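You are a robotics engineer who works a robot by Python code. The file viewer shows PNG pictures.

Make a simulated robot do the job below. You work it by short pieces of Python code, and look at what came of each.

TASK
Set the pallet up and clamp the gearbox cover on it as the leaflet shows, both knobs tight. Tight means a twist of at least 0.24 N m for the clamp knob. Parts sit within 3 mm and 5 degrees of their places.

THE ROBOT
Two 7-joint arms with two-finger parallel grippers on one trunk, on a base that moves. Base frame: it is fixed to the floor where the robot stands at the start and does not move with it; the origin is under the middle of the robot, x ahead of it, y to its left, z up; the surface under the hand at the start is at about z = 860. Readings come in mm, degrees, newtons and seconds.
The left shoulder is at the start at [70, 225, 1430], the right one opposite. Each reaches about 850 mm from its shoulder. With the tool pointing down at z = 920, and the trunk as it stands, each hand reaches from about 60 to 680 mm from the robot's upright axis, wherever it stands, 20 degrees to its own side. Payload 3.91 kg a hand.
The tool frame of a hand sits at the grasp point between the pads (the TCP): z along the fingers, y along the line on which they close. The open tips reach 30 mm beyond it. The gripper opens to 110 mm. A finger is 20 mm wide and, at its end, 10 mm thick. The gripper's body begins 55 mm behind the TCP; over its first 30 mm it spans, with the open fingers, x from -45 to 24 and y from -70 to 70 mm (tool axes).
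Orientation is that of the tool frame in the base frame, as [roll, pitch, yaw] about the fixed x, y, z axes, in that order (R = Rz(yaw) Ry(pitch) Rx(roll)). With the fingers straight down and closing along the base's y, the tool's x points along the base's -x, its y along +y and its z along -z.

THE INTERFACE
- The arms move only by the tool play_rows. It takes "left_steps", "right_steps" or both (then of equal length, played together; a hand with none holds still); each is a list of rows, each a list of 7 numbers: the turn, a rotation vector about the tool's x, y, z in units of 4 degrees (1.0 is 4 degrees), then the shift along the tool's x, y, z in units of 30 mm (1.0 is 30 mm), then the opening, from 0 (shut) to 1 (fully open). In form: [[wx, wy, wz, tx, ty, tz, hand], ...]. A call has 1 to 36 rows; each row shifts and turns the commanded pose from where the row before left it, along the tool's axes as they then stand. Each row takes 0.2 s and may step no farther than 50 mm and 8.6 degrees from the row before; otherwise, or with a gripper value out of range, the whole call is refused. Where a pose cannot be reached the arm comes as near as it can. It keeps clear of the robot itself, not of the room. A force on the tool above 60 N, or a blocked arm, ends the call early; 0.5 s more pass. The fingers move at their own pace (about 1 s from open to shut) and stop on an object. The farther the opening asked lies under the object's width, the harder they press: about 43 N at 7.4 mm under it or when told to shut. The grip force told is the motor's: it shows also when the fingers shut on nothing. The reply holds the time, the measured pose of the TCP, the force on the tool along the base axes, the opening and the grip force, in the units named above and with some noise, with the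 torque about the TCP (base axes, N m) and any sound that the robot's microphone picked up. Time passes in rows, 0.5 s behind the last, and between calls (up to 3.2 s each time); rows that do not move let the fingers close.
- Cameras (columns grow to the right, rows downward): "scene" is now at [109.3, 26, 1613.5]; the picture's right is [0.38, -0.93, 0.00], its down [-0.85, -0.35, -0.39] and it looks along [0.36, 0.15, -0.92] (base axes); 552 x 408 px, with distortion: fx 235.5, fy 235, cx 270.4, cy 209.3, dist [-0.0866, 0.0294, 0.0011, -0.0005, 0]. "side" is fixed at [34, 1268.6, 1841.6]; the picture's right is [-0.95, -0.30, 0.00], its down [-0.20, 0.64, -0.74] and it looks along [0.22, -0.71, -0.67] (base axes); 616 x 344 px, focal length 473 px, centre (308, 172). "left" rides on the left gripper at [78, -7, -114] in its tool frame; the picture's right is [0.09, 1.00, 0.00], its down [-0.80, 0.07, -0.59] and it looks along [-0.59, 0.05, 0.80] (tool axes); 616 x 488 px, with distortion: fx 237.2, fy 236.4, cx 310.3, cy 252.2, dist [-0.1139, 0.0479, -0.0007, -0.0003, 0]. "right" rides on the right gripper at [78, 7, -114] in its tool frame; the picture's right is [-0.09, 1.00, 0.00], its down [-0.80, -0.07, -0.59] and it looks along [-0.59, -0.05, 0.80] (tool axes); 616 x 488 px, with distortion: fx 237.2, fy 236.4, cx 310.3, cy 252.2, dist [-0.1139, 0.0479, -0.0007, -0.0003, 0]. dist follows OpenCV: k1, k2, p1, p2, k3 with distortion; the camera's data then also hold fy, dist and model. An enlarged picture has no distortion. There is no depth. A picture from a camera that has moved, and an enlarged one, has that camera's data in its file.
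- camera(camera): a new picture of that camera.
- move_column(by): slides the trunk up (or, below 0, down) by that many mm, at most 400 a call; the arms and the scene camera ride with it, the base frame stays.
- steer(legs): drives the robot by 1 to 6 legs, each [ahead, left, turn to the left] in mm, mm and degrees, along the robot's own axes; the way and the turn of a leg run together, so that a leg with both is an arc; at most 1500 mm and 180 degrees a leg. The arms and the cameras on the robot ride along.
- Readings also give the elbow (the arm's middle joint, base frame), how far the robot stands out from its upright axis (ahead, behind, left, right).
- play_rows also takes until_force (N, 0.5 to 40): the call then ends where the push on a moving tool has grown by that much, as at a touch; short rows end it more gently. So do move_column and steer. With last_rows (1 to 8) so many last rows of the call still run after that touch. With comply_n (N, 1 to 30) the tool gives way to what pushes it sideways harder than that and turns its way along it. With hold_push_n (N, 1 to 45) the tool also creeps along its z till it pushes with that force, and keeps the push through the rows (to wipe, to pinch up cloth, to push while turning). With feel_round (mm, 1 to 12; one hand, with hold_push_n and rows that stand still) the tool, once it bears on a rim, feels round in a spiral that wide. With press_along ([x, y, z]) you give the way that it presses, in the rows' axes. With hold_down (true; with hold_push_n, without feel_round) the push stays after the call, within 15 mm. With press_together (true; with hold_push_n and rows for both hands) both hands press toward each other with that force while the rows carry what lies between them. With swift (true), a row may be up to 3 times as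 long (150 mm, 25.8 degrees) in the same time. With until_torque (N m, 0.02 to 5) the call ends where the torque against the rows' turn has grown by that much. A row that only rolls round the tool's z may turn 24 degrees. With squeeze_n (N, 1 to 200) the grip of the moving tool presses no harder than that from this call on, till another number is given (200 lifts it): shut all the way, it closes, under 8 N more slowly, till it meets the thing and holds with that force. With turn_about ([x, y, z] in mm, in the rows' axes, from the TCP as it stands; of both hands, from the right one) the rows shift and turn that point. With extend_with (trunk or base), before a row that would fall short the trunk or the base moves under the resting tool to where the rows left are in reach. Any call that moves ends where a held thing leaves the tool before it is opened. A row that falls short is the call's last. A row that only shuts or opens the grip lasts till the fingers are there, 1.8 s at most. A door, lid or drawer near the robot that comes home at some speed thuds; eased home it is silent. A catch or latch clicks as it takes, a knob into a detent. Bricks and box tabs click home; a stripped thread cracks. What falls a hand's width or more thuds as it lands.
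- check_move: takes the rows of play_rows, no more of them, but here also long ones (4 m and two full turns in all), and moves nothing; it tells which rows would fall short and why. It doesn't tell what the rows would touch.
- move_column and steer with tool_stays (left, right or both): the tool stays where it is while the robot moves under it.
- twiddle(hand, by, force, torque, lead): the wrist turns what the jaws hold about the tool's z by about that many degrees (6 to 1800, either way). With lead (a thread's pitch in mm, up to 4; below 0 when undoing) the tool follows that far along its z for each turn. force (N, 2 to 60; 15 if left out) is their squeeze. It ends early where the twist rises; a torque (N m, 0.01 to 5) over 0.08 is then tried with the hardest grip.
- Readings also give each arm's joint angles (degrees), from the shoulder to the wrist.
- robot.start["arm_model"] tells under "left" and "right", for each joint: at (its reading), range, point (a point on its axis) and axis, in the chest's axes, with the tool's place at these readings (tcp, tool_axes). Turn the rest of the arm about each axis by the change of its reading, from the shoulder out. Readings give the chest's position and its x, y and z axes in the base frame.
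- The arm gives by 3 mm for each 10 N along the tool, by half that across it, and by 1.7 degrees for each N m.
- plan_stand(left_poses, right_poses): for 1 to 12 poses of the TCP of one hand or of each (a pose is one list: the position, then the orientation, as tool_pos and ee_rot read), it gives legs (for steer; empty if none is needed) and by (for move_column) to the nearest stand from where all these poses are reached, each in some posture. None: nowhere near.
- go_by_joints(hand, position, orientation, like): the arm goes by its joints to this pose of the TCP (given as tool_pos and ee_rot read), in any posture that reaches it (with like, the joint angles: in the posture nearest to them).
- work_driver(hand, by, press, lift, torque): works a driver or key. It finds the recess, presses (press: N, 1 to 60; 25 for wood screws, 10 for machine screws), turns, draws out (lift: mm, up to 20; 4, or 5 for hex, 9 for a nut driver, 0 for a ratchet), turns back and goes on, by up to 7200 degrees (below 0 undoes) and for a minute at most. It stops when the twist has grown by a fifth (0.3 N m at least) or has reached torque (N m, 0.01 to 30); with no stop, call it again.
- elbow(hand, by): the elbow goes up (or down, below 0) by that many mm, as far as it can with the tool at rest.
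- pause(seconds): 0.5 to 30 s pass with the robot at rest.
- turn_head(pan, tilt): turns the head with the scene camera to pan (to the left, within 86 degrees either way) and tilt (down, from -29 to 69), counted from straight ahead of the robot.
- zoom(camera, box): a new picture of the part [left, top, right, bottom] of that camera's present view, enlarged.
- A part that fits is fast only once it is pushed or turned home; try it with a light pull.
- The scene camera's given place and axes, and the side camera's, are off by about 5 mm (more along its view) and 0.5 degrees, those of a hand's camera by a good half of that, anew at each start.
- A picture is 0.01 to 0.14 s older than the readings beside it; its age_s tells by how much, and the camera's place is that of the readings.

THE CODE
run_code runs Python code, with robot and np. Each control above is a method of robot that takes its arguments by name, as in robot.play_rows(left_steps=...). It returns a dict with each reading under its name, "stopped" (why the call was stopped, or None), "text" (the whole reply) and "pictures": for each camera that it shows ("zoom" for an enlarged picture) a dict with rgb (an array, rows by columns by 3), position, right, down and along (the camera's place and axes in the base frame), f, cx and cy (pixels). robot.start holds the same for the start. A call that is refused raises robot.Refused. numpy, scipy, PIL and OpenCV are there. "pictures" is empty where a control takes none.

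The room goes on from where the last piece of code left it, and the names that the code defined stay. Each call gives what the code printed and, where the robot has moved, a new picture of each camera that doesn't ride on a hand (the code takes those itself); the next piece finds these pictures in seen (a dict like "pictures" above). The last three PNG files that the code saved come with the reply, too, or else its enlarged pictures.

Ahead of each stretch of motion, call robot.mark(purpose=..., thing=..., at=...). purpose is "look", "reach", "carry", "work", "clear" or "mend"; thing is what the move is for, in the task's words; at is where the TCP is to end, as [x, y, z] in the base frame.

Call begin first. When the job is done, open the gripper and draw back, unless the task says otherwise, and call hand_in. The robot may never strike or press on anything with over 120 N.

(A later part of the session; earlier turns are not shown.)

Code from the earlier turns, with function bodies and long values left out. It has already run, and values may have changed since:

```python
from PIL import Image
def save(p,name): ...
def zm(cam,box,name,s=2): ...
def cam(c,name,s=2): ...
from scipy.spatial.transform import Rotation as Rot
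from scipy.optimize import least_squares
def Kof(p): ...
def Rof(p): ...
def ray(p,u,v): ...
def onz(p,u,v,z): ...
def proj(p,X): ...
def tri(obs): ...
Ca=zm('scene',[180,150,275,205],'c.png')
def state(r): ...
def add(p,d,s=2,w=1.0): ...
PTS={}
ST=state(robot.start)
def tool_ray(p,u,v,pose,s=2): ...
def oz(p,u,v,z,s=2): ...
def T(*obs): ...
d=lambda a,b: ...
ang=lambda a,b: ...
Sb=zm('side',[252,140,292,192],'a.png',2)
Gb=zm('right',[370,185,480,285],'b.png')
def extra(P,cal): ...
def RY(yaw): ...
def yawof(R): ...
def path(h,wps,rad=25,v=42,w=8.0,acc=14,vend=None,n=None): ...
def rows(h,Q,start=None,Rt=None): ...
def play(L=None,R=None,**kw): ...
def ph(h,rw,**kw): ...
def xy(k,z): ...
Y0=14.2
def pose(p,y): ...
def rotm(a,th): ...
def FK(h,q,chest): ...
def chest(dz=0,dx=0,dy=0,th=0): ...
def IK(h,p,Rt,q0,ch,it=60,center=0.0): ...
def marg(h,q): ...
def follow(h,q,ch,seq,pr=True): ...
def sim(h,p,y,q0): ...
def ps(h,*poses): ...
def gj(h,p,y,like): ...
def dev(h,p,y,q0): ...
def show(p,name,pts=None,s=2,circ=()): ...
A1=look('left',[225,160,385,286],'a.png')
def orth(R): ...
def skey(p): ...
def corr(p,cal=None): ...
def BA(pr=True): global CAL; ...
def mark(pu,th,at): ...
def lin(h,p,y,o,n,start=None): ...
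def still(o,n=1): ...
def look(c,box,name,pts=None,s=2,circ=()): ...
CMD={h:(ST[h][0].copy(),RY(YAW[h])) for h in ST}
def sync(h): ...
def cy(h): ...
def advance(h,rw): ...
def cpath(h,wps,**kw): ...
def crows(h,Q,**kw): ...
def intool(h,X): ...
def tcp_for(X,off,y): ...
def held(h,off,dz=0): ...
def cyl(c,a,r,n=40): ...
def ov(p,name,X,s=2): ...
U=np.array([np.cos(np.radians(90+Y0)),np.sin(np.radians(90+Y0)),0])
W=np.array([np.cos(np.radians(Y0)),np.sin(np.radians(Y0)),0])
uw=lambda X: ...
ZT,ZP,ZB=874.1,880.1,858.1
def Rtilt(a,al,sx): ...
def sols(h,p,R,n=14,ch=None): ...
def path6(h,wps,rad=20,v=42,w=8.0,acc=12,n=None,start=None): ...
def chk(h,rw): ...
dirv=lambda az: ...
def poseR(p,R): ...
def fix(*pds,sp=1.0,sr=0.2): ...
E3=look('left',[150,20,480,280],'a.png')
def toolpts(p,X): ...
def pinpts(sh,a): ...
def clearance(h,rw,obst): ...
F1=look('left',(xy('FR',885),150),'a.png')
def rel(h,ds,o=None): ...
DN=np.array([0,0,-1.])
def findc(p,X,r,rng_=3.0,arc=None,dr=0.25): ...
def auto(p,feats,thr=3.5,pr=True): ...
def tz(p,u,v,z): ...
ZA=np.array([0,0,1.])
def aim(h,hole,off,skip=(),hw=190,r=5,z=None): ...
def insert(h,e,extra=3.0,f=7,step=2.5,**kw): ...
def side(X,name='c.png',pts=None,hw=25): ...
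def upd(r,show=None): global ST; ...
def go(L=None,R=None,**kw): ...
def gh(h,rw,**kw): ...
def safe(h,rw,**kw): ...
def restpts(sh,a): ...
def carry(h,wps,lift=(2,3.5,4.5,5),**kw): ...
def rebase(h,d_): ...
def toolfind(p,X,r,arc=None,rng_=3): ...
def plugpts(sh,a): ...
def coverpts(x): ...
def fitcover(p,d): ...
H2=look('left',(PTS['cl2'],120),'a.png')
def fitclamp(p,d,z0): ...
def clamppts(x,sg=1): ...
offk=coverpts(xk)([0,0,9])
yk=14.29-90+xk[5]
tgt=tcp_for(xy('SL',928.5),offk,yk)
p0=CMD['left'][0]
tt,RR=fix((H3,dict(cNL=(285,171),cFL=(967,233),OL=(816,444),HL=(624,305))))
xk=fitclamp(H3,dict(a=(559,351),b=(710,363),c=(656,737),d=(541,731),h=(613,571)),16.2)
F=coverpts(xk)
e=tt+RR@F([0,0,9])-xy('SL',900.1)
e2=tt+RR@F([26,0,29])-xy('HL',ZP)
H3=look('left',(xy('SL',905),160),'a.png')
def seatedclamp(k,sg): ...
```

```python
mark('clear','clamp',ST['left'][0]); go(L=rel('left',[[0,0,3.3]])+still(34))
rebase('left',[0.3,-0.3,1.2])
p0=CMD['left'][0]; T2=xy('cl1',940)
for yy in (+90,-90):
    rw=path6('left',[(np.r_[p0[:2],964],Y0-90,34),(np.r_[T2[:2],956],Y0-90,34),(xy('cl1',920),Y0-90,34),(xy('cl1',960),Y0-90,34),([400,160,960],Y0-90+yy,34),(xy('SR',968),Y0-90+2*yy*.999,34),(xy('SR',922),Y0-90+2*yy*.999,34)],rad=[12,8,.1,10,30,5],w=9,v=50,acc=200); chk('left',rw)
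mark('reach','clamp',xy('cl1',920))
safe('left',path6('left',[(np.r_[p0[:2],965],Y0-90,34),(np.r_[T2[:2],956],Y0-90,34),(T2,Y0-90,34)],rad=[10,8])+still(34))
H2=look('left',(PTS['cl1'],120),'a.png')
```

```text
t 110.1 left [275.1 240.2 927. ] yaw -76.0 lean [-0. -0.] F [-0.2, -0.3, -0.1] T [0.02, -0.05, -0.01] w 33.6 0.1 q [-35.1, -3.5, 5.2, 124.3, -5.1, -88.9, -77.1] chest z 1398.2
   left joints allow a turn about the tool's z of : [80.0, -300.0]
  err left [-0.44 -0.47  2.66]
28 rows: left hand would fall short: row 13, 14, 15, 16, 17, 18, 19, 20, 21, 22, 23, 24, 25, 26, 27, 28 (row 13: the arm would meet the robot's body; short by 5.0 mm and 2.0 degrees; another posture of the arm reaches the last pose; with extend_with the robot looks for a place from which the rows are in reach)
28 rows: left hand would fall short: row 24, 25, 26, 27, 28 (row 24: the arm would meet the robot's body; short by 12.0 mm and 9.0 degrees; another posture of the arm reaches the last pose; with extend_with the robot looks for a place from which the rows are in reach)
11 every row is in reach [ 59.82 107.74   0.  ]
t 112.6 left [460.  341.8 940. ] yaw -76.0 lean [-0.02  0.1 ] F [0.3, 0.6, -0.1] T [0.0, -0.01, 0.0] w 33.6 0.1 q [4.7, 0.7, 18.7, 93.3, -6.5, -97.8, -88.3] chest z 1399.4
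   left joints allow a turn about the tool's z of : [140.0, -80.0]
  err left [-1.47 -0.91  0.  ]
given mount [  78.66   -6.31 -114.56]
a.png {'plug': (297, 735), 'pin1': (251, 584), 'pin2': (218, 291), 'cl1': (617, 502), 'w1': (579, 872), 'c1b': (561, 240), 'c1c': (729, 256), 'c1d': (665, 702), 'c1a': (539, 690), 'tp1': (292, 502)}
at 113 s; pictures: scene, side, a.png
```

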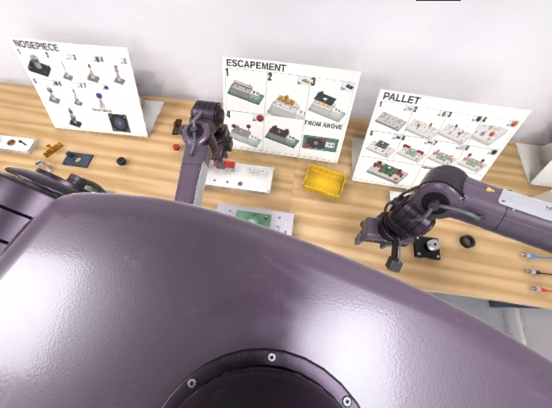

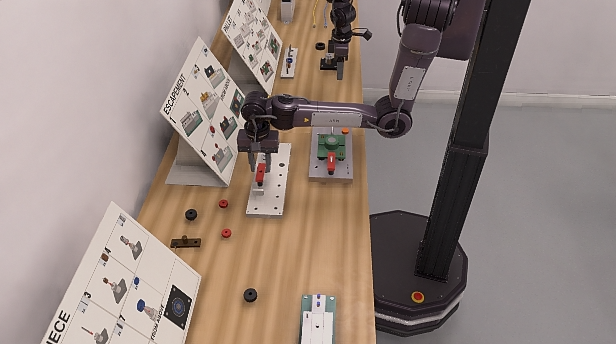

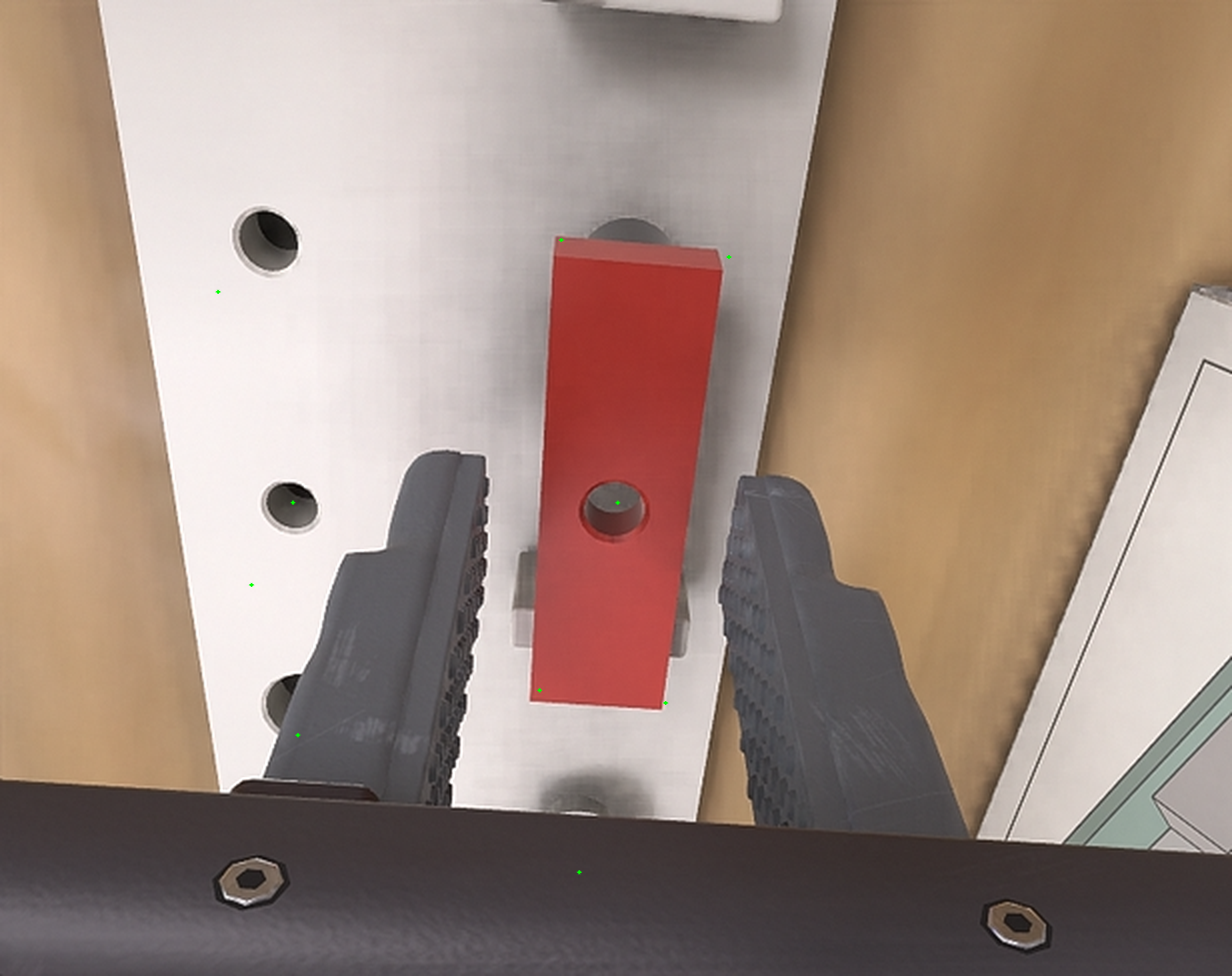

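```python
d_=oz(H2,615,511,903.2)-ST['left'][0]; print(d_)
go(L=path6('left',[(CMD['left'][0]+[d_[0]*.7,d_[1]*.7,-20],Y0-90,34)],v=10,acc=6)+still(0))
H2=look('left',(PTS['cl1'],120),'a.png')
p0=CMD['left'][0]
for z in (942,948,954):
  for via in ([410,270],[400,200],[430,120]):
    rw=path6('left',[(np.r_[p0[:2],z],Y0-90,0),(np.r_[via,z],Y0+40,0),(xy('SR',968),Y0+90,0),(xy('SR',922),Y0+90,0)],rad=[8,30,5],w=8,v=50,acc=200); print(z,via,end=' '); chk('left',rw)
```

```text
[  1.63  -0.55 -36.8 ]
t 114.4 left [462.2 343.5 919.9] yaw -76.1 lean [-0.12  0.07] F [-0.8, -0.4, -0.2] T [0.02, 0.03, 0.03] w 21.7 43.2 q [4.9, 1.1, 18.4, 89.8, -6.6, -94.7, -87.9] chest z 1399.4
   left joints allow a turn about the tool's z of : [140.0, -90.0]
  err left [-0.41  1.18 -0.1 ]
given mount [  78.04   -7.1  -114.85]
a.png {'plug': (280, 727), 'pin1': (218, 581), 'pin2': (170, 268), 'cl1': (620, 495), 'w1': (585, 871), 'c1b': (553, 212), 'c1c': (742, 230), 'c1d': (675, 704), 'c1a': (537, 691), 'tp1': (270, 481)}
942 [410, 270] 25 rows: left hand would fall short: row 11, 12, 13, 14, 15, 16, 17, 18, 19, 20, 21, 22, 23, 24 (row 11: the arm would meet the robot's body; short by 5.0 mm and 8.0 degrees; another posture of the arm reaches the last pose; with extend_with the robot looks for a place from which the rows are in reach)
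942 [400, 200] 25 rows: left hand would fall short: row 11, 12, 13, 14, 15, 16, 17, 18, 19, 20, 21, 22, 23, 24 (row 11: the arm would meet the robot's body; short by 9.0 mm and 8.0 degrees; another posture of the arm reaches the last pose; with extend_with the robot looks for a place from which the rows are in reach)
942 [430, 120] 25 rows: left hand would fall short: row 9, 10, 11, 12, 13, 14, 15, 16, 17, 18, 19, 20, 21, 22, 23, 24 (row 9: the arm would meet the robot's body; short by 5.0 mm and 3.0 degrees; another posture of the arm reaches the last pose; with extend_with the robot looks for a place from which the rows are in reach)
948 [410, 270] 25 rows: left hand would fall short: row 11, 12, 13, 14, 15, 16, 17, 18, 19, 20, 21, 22, 23, 24 (row 11: the arm would meet the robot's body; short by 3.0 mm and 4.0 degrees; another posture of the arm reaches the last pose; with extend_with the robot looks for a place from which the rows are in reach)
948 [400, 200] 25 rows: left hand would fall short: row 10, 11, 12, 13, 14, 15, 16, 17, 18, 19, 20, 21, 22, 23, 24 (row 10: the arm would meet the robot's body; short by 9.0 mm and 7.0 degrees; another posture of the arm reaches the last pose; with extend_with the robot looks for a place from which the rows are in reach)
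948 [430, 120] 25 rows: left hand would fall short: row 9, 10, 11, 12, 13, 14, 15, 16, 17, 18, 19, 20, 21, 22, 23, 24 (row 9: the arm would meet the robot's body; short by 6.0 mm and 3.0 degrees; another posture of the arm reaches the last pose; with extend_with the robot looks for a place from which the rows are in reach)
954 [410, 270] 25 rows: left hand would fall short: row 10, 11, 12, 13, 14, 15, 16, 17, 18, 19, 20, 21, 22, 23, 24 (row 10: the arm would meet the robot's body; short by 2.0 mm and 3.0 degrees; another posture of the arm reaches the last pose; with extend_with the robot looks for a place from which the rows are in reach)
954 [400, 200] 25 rows: left hand would fall short: row 10, 11, 12, 13, 14, 15, 16, 17, 18, 19, 20, 21, 22, 23, 24 (row 10: the arm would meet the robot's body; short by 10.0 mm and 8.0 degrees; another posture of the arm reaches the last pose; with extend_with the robot looks for a place from which the rows are in reach)
954 [430, 120] 25 rows: left hand would fall short: row 10, 11, 12, 13, 14, 15, 16, 17, 18, 19, 20, 21, 22, 23, 24 (row 10: the arm would meet the robot's body; short by 14.0 mm and 8.0 degrees; another posture of the arm reaches the last pose; with extend_with the robot looks for a place from which the rows are in reach)
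at 114 s; pictures: scene, side, a.png
```

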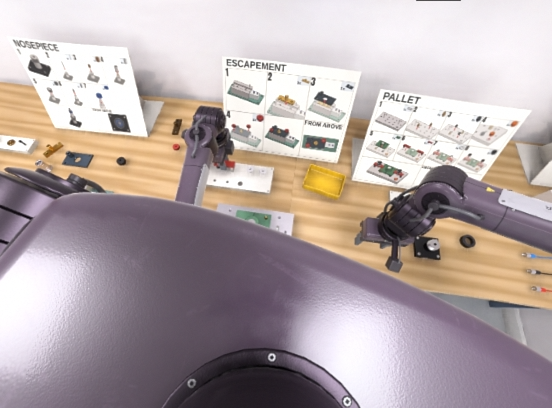

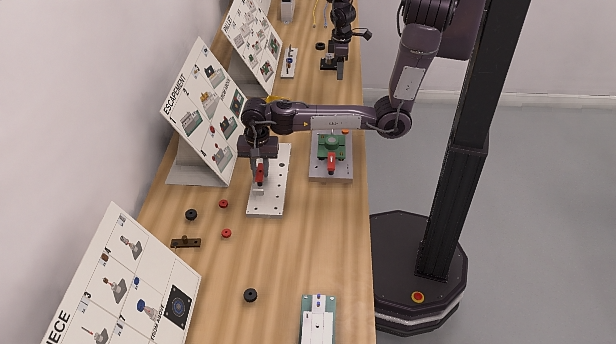

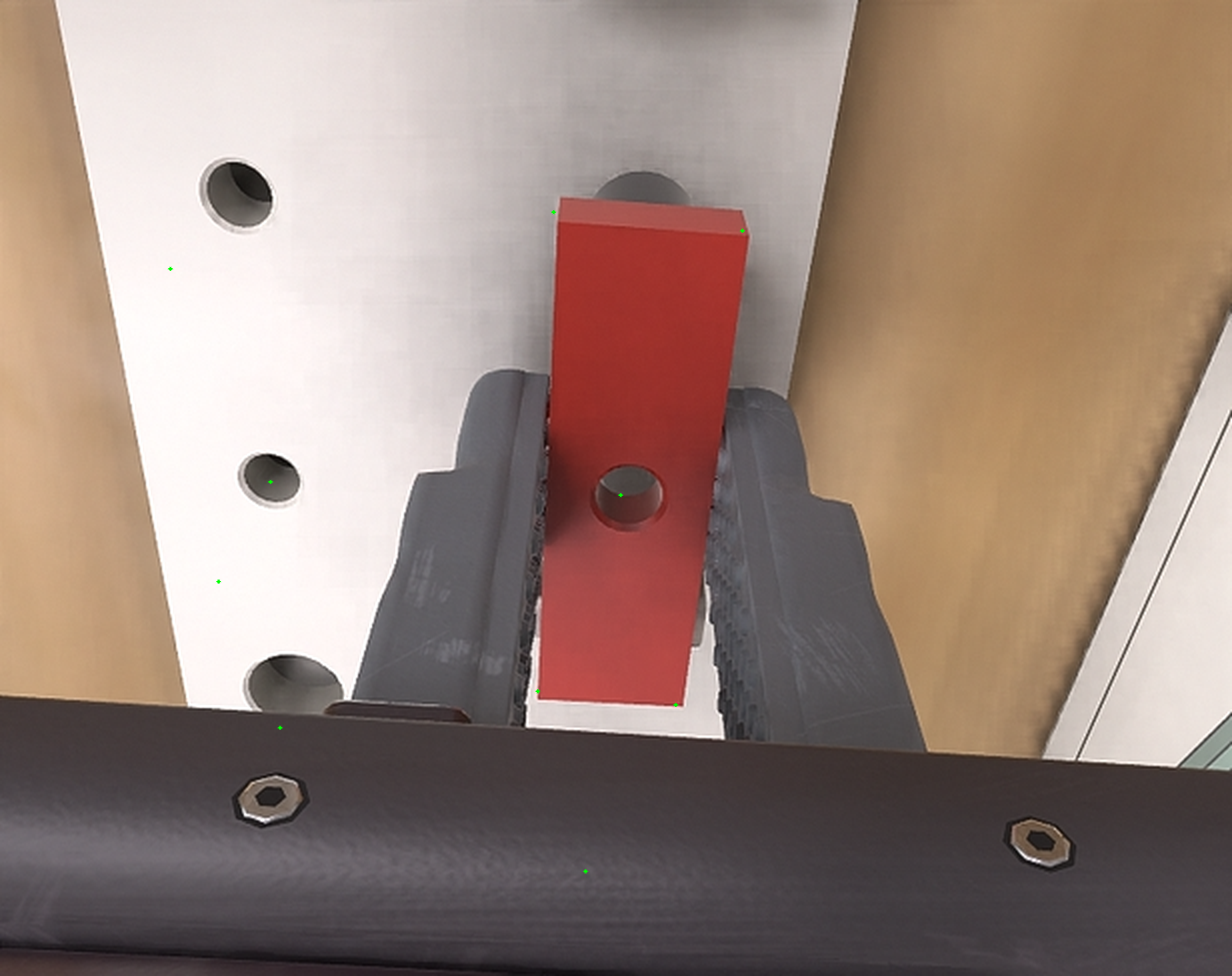

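```python
def RT(yaw,tilt,az=0): return rotm(np.cross(DN,dirv(az)),np.radians(tilt))@RY(yaw)
xk=fitclamp(H2,dict(a=(557,222),b=(749,236),c=(684,706),d=(538,698),h=(628,498)),ST['left'][0][2]-903.2)
offk=coverpts(xk)([0,0,9]); yk=14.29+90+xk[5]+0.15
tgt=tcp_for(xy('SR',928.5),offk,yk); print(tgt,yk)
for tl in (12,16,22):
    rw=carry('left',[(np.r_[p0[:2],958],Y0-90,0),([425,215,962],RT(5,tl,0),0),([365,95,968],RT(75,tl/3,-15),0),(tgt+[0,0,15],yk,0),(tgt,yk,0)],rad=[10,30,25,7],v=38,acc=9)[:-1]; print(tl,end=' '); chk('left',rw)
```

```text
clamp in tool [-1.32  0.36 17.07  0.05  0.35 -0.6 ] [-0.34 -0.32 -0.17 -0.03 -0.58  0.04  0.02  0.02  1.08  0.42  0.07  0.5   0.53]
[316.42  83.35 954.57] 103.84475436359543
12 33 rows: every row is in reach
16 33 rows: every row is in reach
22 34 rows: every row is in reach
at 114 s; pictures: scene, side
```

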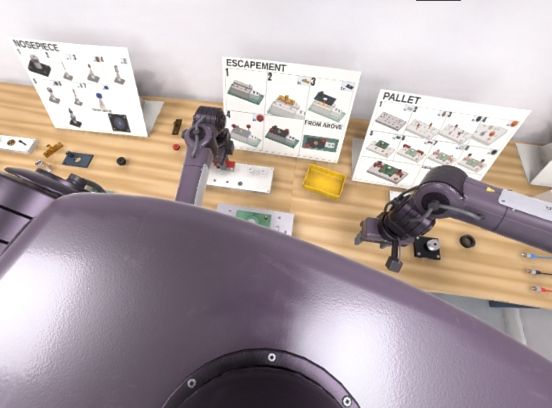

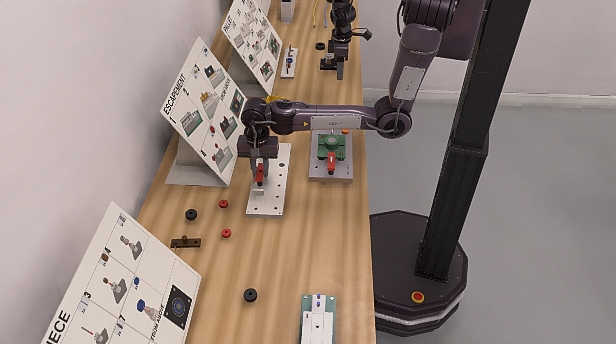

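```python
rw=carry('left',[(np.r_[p0[:2],958],Y0-90,0),([425,215,962],RT(5,14,0),0),([365,95,968],RT(75,5,-15),0),(tgt+[0,0,15],yk,0),(tgt,yk,0)],rad=[10,30,25,7],v=38,acc=9)
def trace(h,rw,P):
    t,R=CMD[h]; out=[]
    for r_ in rw: t=t+R@(np.array(r_[3:6])*30); R=R@Rot.from_rotvec(np.radians(np.array(r_[:3])*4)).as_matrix(); out.append(t+R@np.array(P,float))
    return np.array(out)
tr=np.array([uw(x) for x in trace('left',rw,[25,0,56])]); print(np.round(tr[::2]).tolist())
assert np.hypot(tr[:,0]+80,tr[:,1]).min()>22 and not np.any((np.abs(tr[:,0])<68)&(np.abs(tr[:,1])<56))
mark('carry','clamp',tgt-[0,0,28.4])
safe('left',rw)
H3=look('left',(xy('SR',915),150),'a.png')
side(xy('SR',915),pts=toolpts(H3,clamppts(xk)),hw=35);
```

```text
[[159.0, 206.0, 866.0], [159.0, 206.0, 874.0], [159.0, 206.0, 884.0], [152.0, 201.0, 902.0], [129.0, 185.0, 902.0], [103.0, 169.0, 901.0], [75.0, 153.0, 901.0], [47.0, 139.0, 901.0], [20.0, 126.0, 902.0], [-9.0, 105.0, 904.0], [-38.0, 85.0, 906.0], [-67.0, 66.0, 908.0], [-92.0, 50.0, 911.0], [-106.0, 30.0, 913.0], [-107.0, 9.0, 913.0], [-107.0, 0.0, 903.0], [-107.0, 0.0, 899.0]]
34 every row is in reach [ 87.11 112.36   2.11]
t 121.3 left [315.8  82.6 953.2] yaw 103.6 lean [-0.07  0.29] F [-0.2, 0.3, -1.1] T [0.01, 0.02, 0.0] w 21.7 43.4 q [2.2, 21.5, -56.7, 113.2, 65.3, -104.6, 97.3] chest z 1400.4
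   left_mean force : [0.04, 0.04, -1.28]
   right_mean force : [0.0, -0.52, 0.13]
   left joints allow a turn about the tool's z of : [100.0, -80.0]
  err left [-0.62 -0.75 -1.37]
given mount [  77.18   -7.63 -113.51]
a.png {'PH': (828, 374), 'NR': (728, 588), 'NM': (707, 711), 'NL': (690, 812), 'MR': (607, 580), 'ML': (589, 807), 'FR': (483, 573), 'FM': (485, 698), 'FL': (487, 802), 'OR': (410, 412), 'OL': (441, 886), 'HL': (579, 942), 'SR': (617, 523), 'cNR': (971, 229), 'cFL': (389, 967), 'cFR': (285, 174), 'plug': (95, 858), 'ts2': (62, 570), 'HR': (628, 305), 'pinFR': (467, 641), 'tp1': (140, 923)}
at 121 s; pictures: scene, side, a.png, c.png
```

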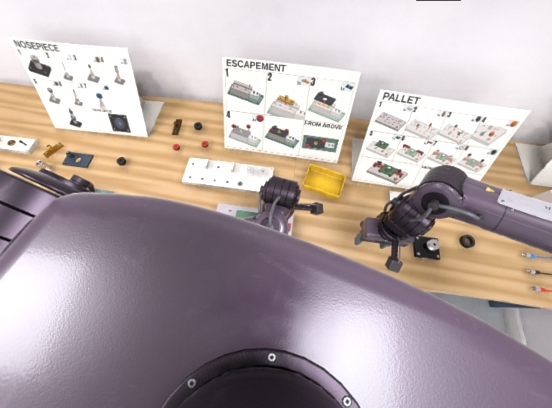

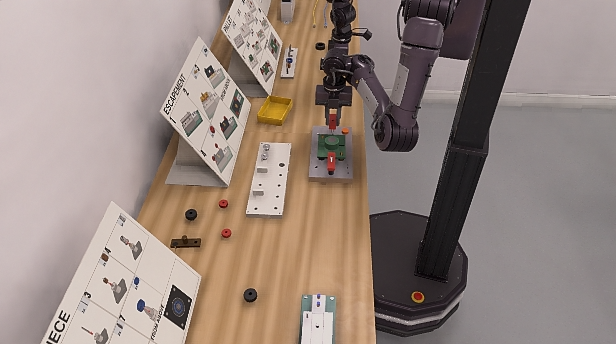

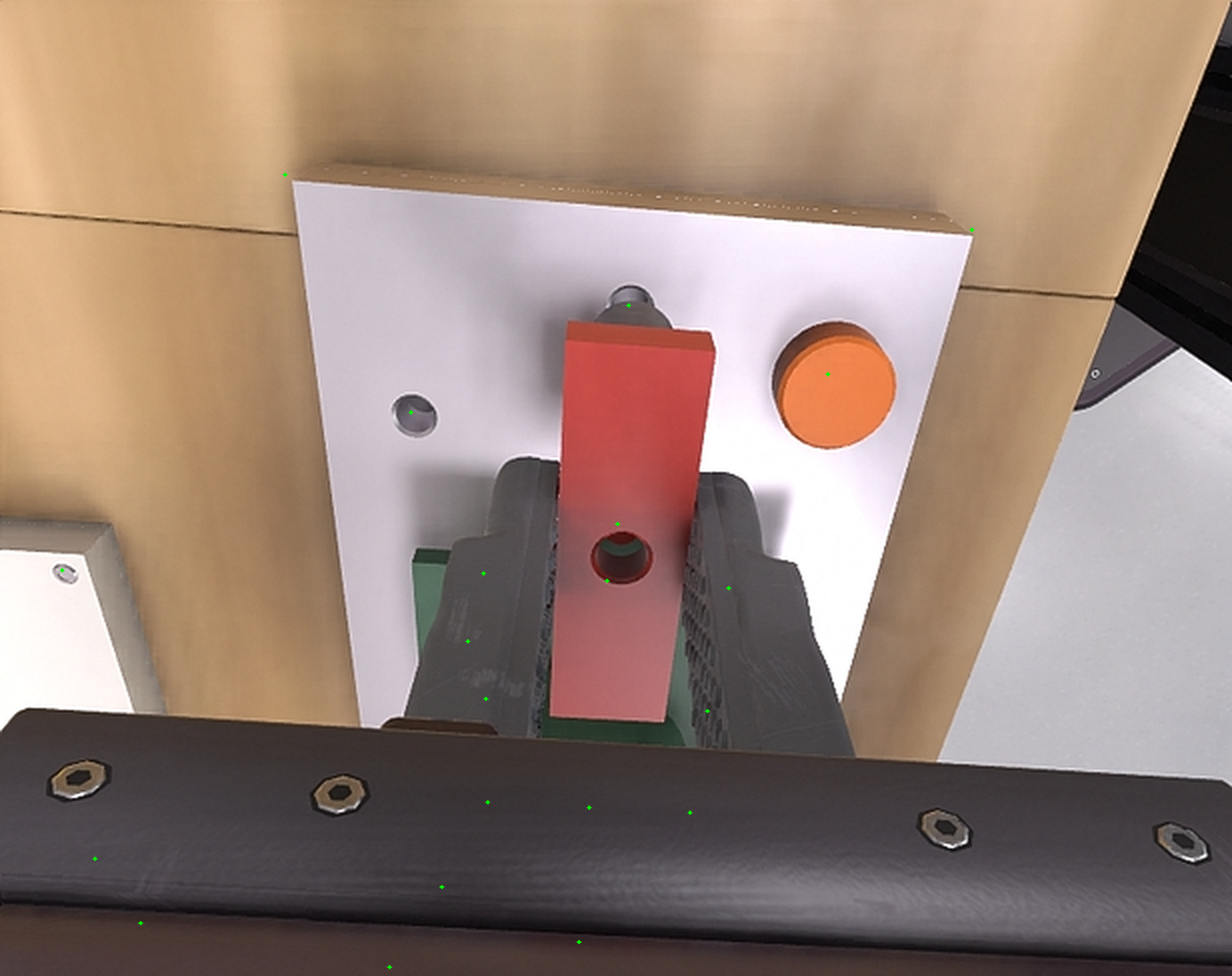

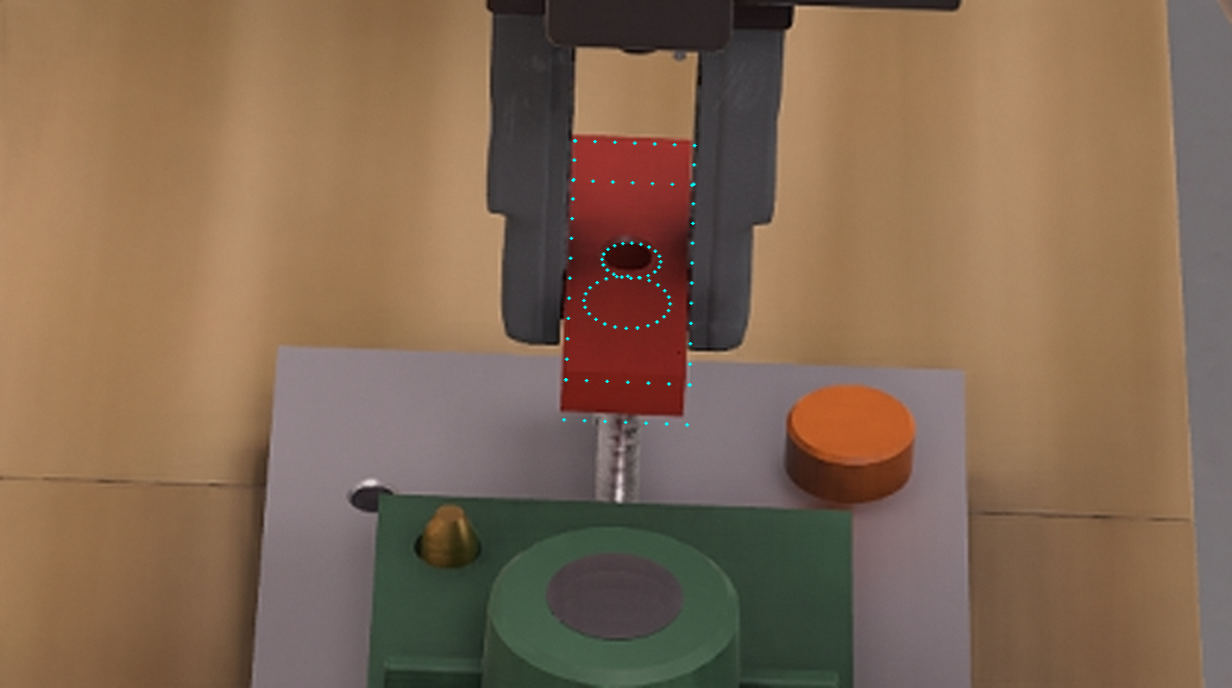

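```python
PTS['plugP']=xy('PH',889.1)
tt,RR=fix((H3,dict(cFR=(292,180),cNR=(972,236),OR=(415,415),ts2=(66,573),plugP=(836,394))))
xk=fitclamp(H3,dict(a=(565,340),b=(716,351),c=(665,721),d=(550,715),h=(621,558)),17); F=coverpts(xk)
e=tt+RR@F([0,0,9])-xy('SR',900.1); e2=tt+RR@F([26,0,29])-xy('HR',ZP); print(e,e2)
assert np.linalg.norm((e-e2)[:2])<0.8 and np.linalg.norm(e[:2])<3
insert('left',(e+e2)/2*[.8,.8,1],f=8,step=3)
H3=look('left',(xy('SR',905),160),'a.png',pts={})
side(xy('SR',905),pts=seatedclamp('SR',-1),hw=35);
```

```text
bias [ 0.94 -0.8   0.72 -0.13 -0.01  0.08] res px [-1.2   0.07 -0.02 -0.47 -0.43  0.74  0.5  -0.88  1.04  0.24]
clamp in tool [-1.27  0.34 17.06  0.1   0.25 -0.6 ] [-0.24 -0.09 -0.13  0.1  -0.48  0.26  0.12  0.02  0.75 -0.25  0.14  0.36  0.08]
[ 0.34 -1.51 27.76] [ 0.76 -1.72 27.8 ]
t 124.4 left [316.2  84.1 926.5] yaw 103.4 lean [-0.29 -0.07] F [-1.3, -0.9, -1.9] T [-0.04, 0.07, -0.05] w 21.7 43.0 q [-2.8, 16.6, -51.3, 108.4, 66.6, -99.1, 89.9] chest z 1400.6
STOPPED: stopped in row 11 (left hand): the force on the tool changed by as much as was asked; the commanded pose now lies on the row's line, as far along as the tool got
   left joints allow a turn about the tool's z of : [350.0, -90.0]
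  err left [ 0.22 -0.54  2.71]
went down 26.700000000000045 of 27.78221514031236
given mount [  76.43   -6.07 -114.53]
at 124 s; pictures: scene, side, a.png, c.png
```

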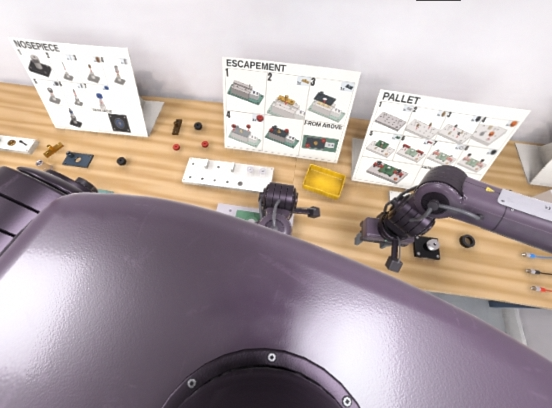

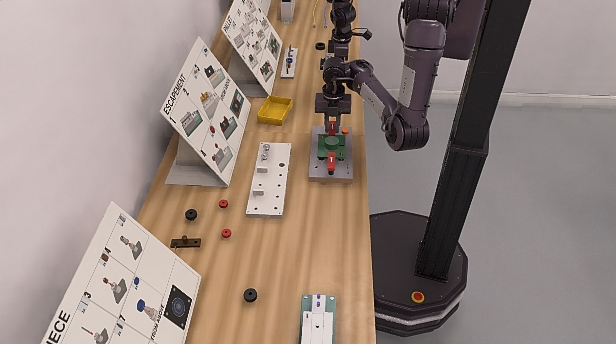

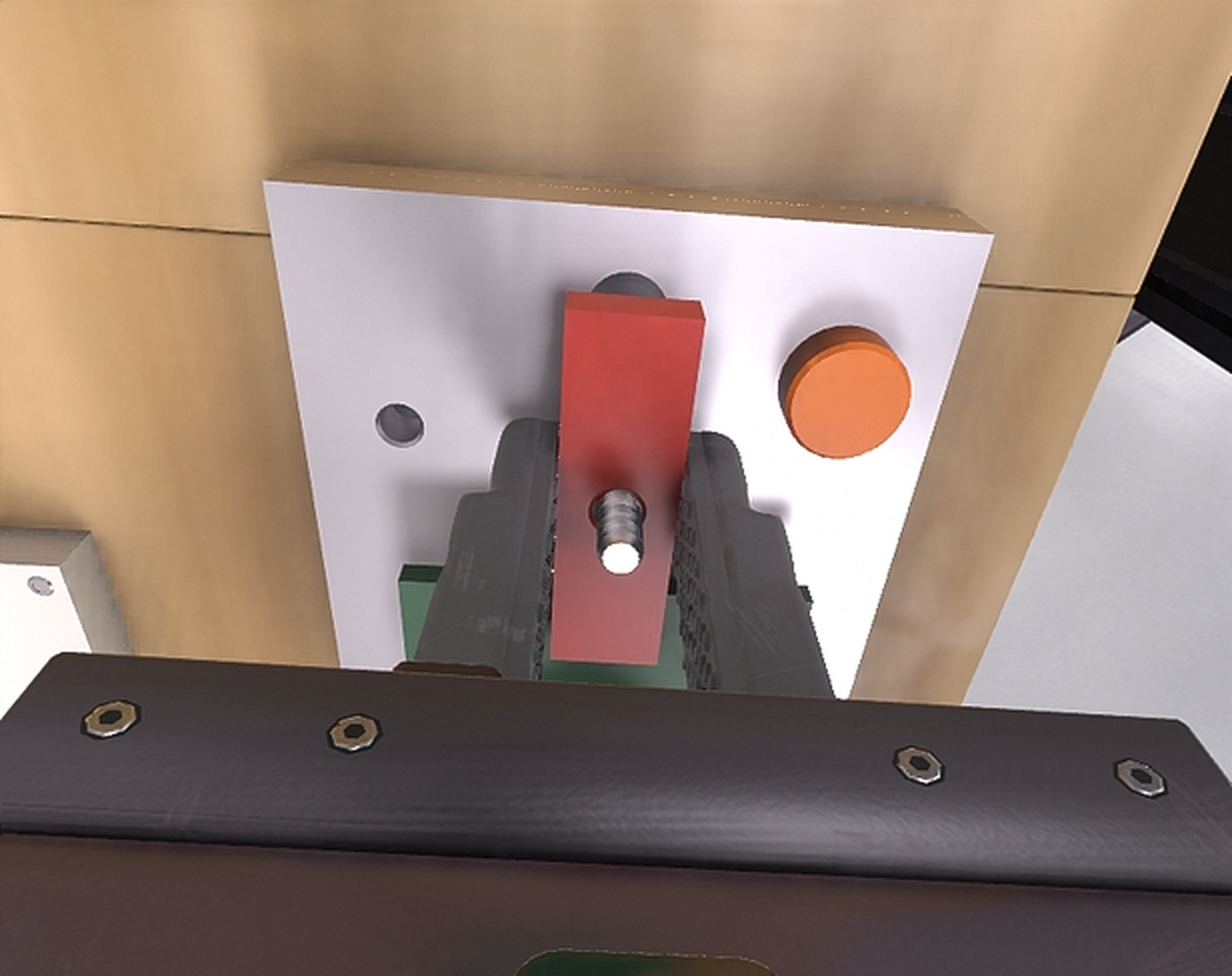

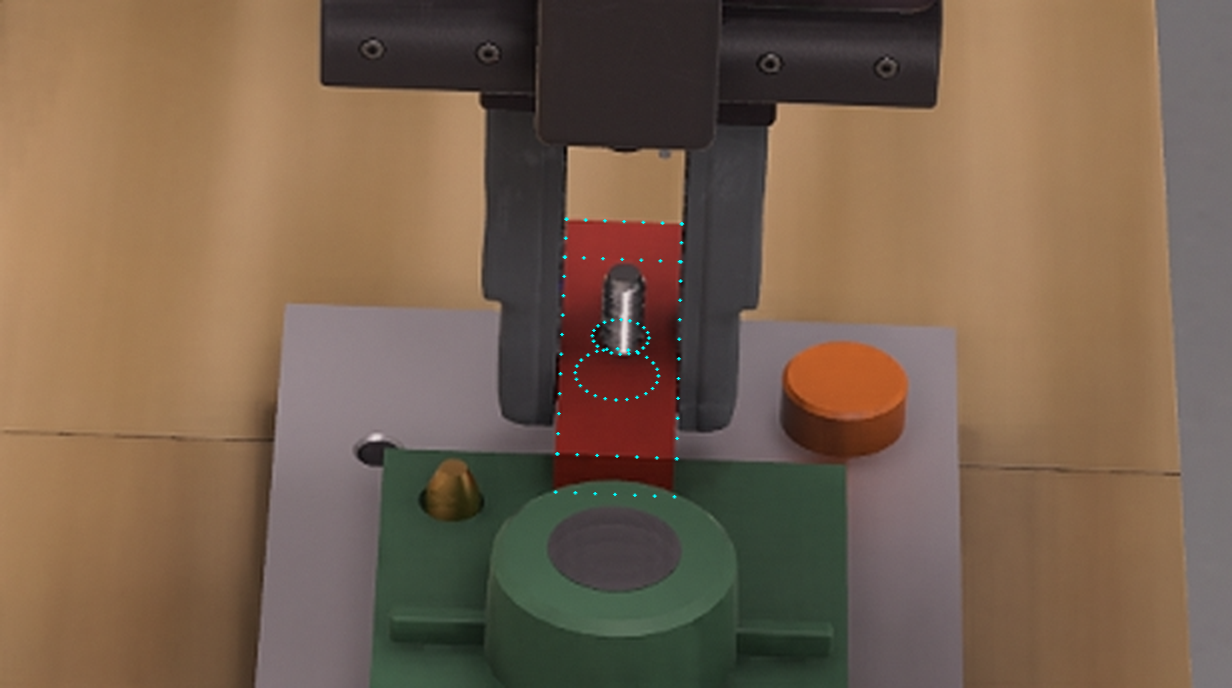

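```python
def washpts(c,th=3,a=ZA): return np.vstack([cyl(c,a,12),cyl(c+th*a,a,12),cyl(c+th*a,a,5,20)])
print(T((A1,75,670),(Sb,519,210),(E3,1107,444),(Gb,743,402),(Ca,831,372)))
Z_=dict(F1); ov(F1,'b.png',np.vstack([washpts(xy('w1',884)),washpts(xy('w2',884))]),s=6); im=Image.open('b.png').crop((2600,1700,3600,2150)); im.save('b.png')
mark('clear','clamp',ST['left'][0]); go(L=still(36))
p0=CMD['left'][0]; T2=xy('w2',926); YW=Y0+90
mark('reach','washer',xy('w2',911))
safe('left',path6('left',[(np.r_[p0[:2],965],YW,36),(np.r_[T2[:2],945],YW,36),(T2,YW,36)],rad=[10,8])+still(36))
J1=look('left',(PTS['w2'],100),'a.png')
side(xy('w1',885),pts=np.vstack([washpts(xy('w1',884)),washpts(xy('w2',884))]));
```

```text
(array([483.73, 256.7 , 886.47]), [0.41, 0.6, 0.4, 0.58, 0.37])
t 125.1 left [316.4  85.1 926.2] yaw 103.9 lean [0.07 0.12] F [0.1, -0.2, 0.1] T [-0.01, 0.0, -0.02] w 35.9 0.0 q [-2.8, 16.8, -51.7, 108.4, 66.8, -98.6, 90.5] chest z 1400.7
   left_mean force : [-0.67, -0.57, 0.02]
   right_mean force : [-0.29, -0.01, 0.31]
   left joints allow a turn about the tool's z of : [350.0, -90.0]
  err left [ 0.42  0.46 -0.3 ]
11 every row is in reach [ 60.93 108.57   0.  ]
t 127.6 left [493.2 213.  925.3] yaw 103.9 lean [-0.02  0.1 ] F [0.3, -0.9, -0.7] T [-0.02, 0.01, -0.01] w 35.9 0.1 q [13.0, 1.8, -14.3, 81.3, 55.8, -95.8, 61.7] chest z 1399.9
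   left joints allow a turn about the tool's z of : [90.0, -130.0]
  err left [-1.42 -0.07 -0.7 ]
given mount [  77.59   -7.53 -113.84]
a.png {'plug': (942, 910), 'w1': (594, 792), 'w2': (618, 502), 'ts2': (1218, 257), 'ts3': (474, 197)}
at 128 s; pictures: scene, side, b.png, a.png, c.png
```

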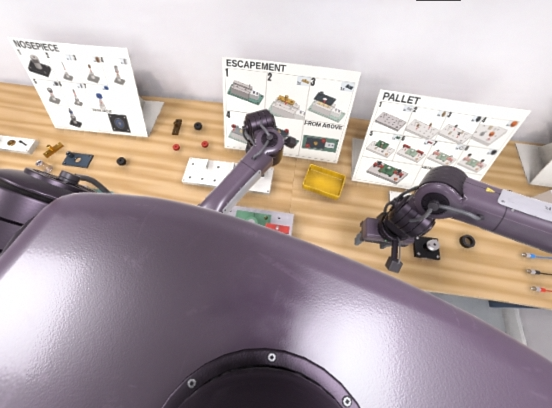

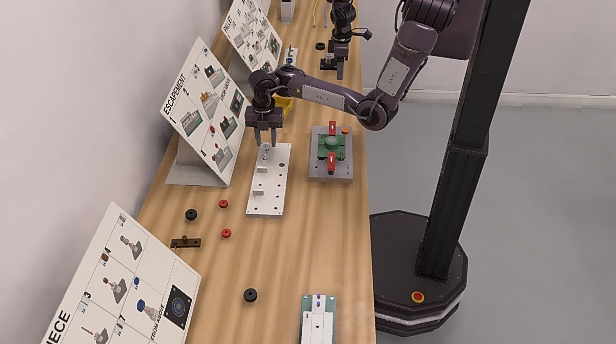

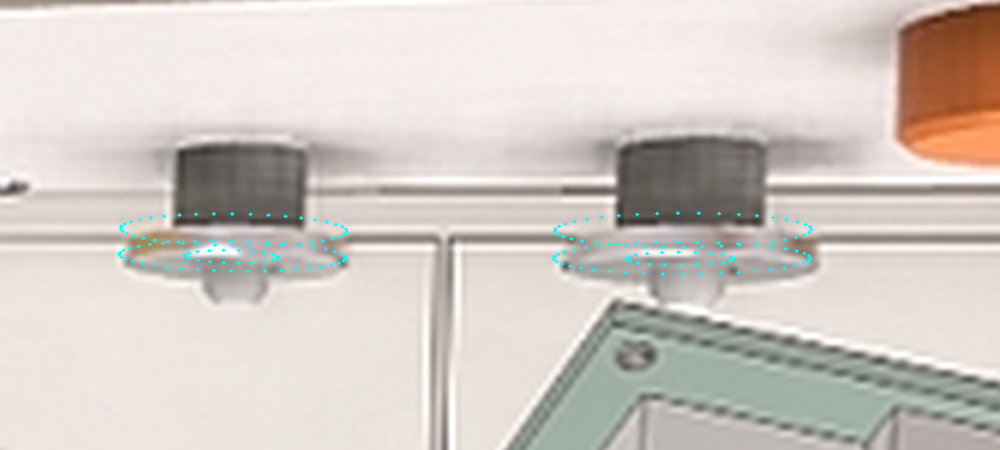

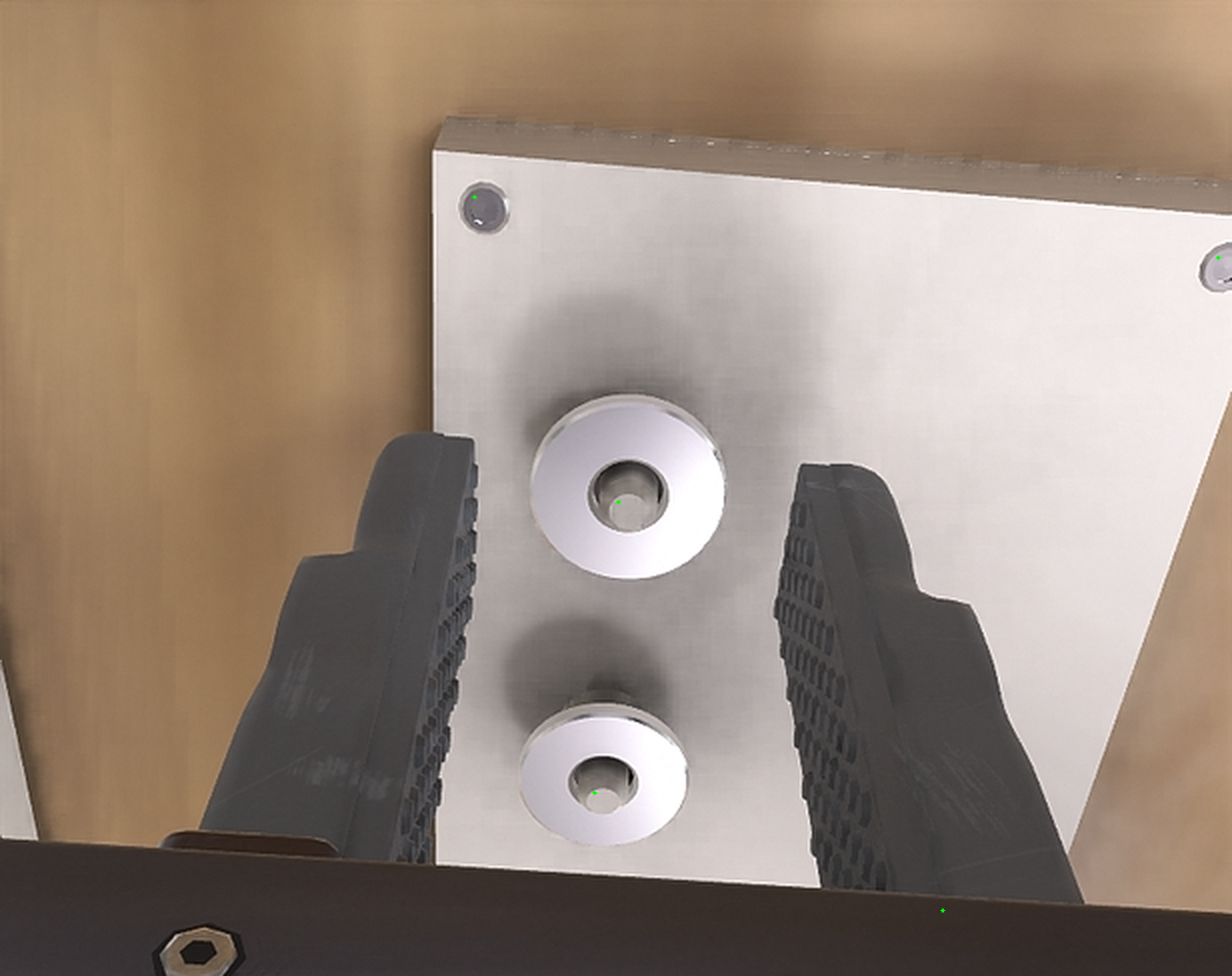

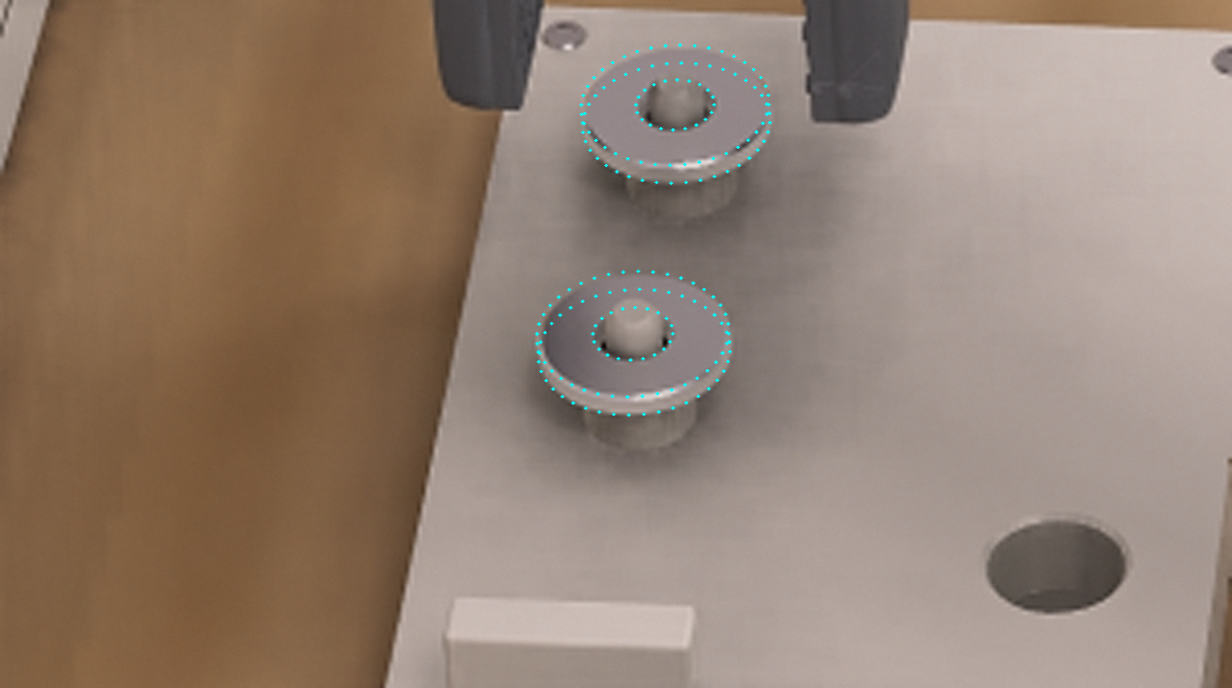

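```python
tt,RR=fix((J1,dict(w2=(627,510),w1=(602,801),ts3=(484,208),ts2=(1225,268)))); d_=xy('w2',910.3)-tt; print(d_)
go(L=path6('left',[(CMD['left'][0]+d_*[.8,.8,1],YW,36)],v=8,acc=5)+still(17))
J2=look('left',(PTS['w2'],115),'a.png')
J3=look('left',(PTS['w2'],55),'b.png',pts={})
```

```text
bias [ 1.34 -0.68 -0.25 -0.08 -0.06  0.01] res px [-0.18  1.23 -0.08 -0.72 -0.07 -0.61  0.04 -0.25]
[  0.09   0.75 -14.75]
t 129.8 left [492.2 214.7 910.4] yaw 104.3 lean [-0.15  0.17] F [-0.6, 0.6, -0.8] T [0.0, -0.02, 0.01] w 22.7 33.9 q [12.7, -0.4, -11.6, 78.9, 55.0, -92.5, 60.8] chest z 1399.9
   left joints allow a turn about the tool's z of : [350.0, -140.0]
  err left [-2.5   1.02 -0.85]
given mount [  79.58   -8.72 -114.59]
a.png {'plug': (915, 865), 'w1': (596, 762), 'w2': (620, 499), 'ts2': (1182, 273), 'ts3': (486, 212)}
given mount [  79.58   -8.72 -114.59]
at 130 s; pictures: scene, side, a.png, b.png
```

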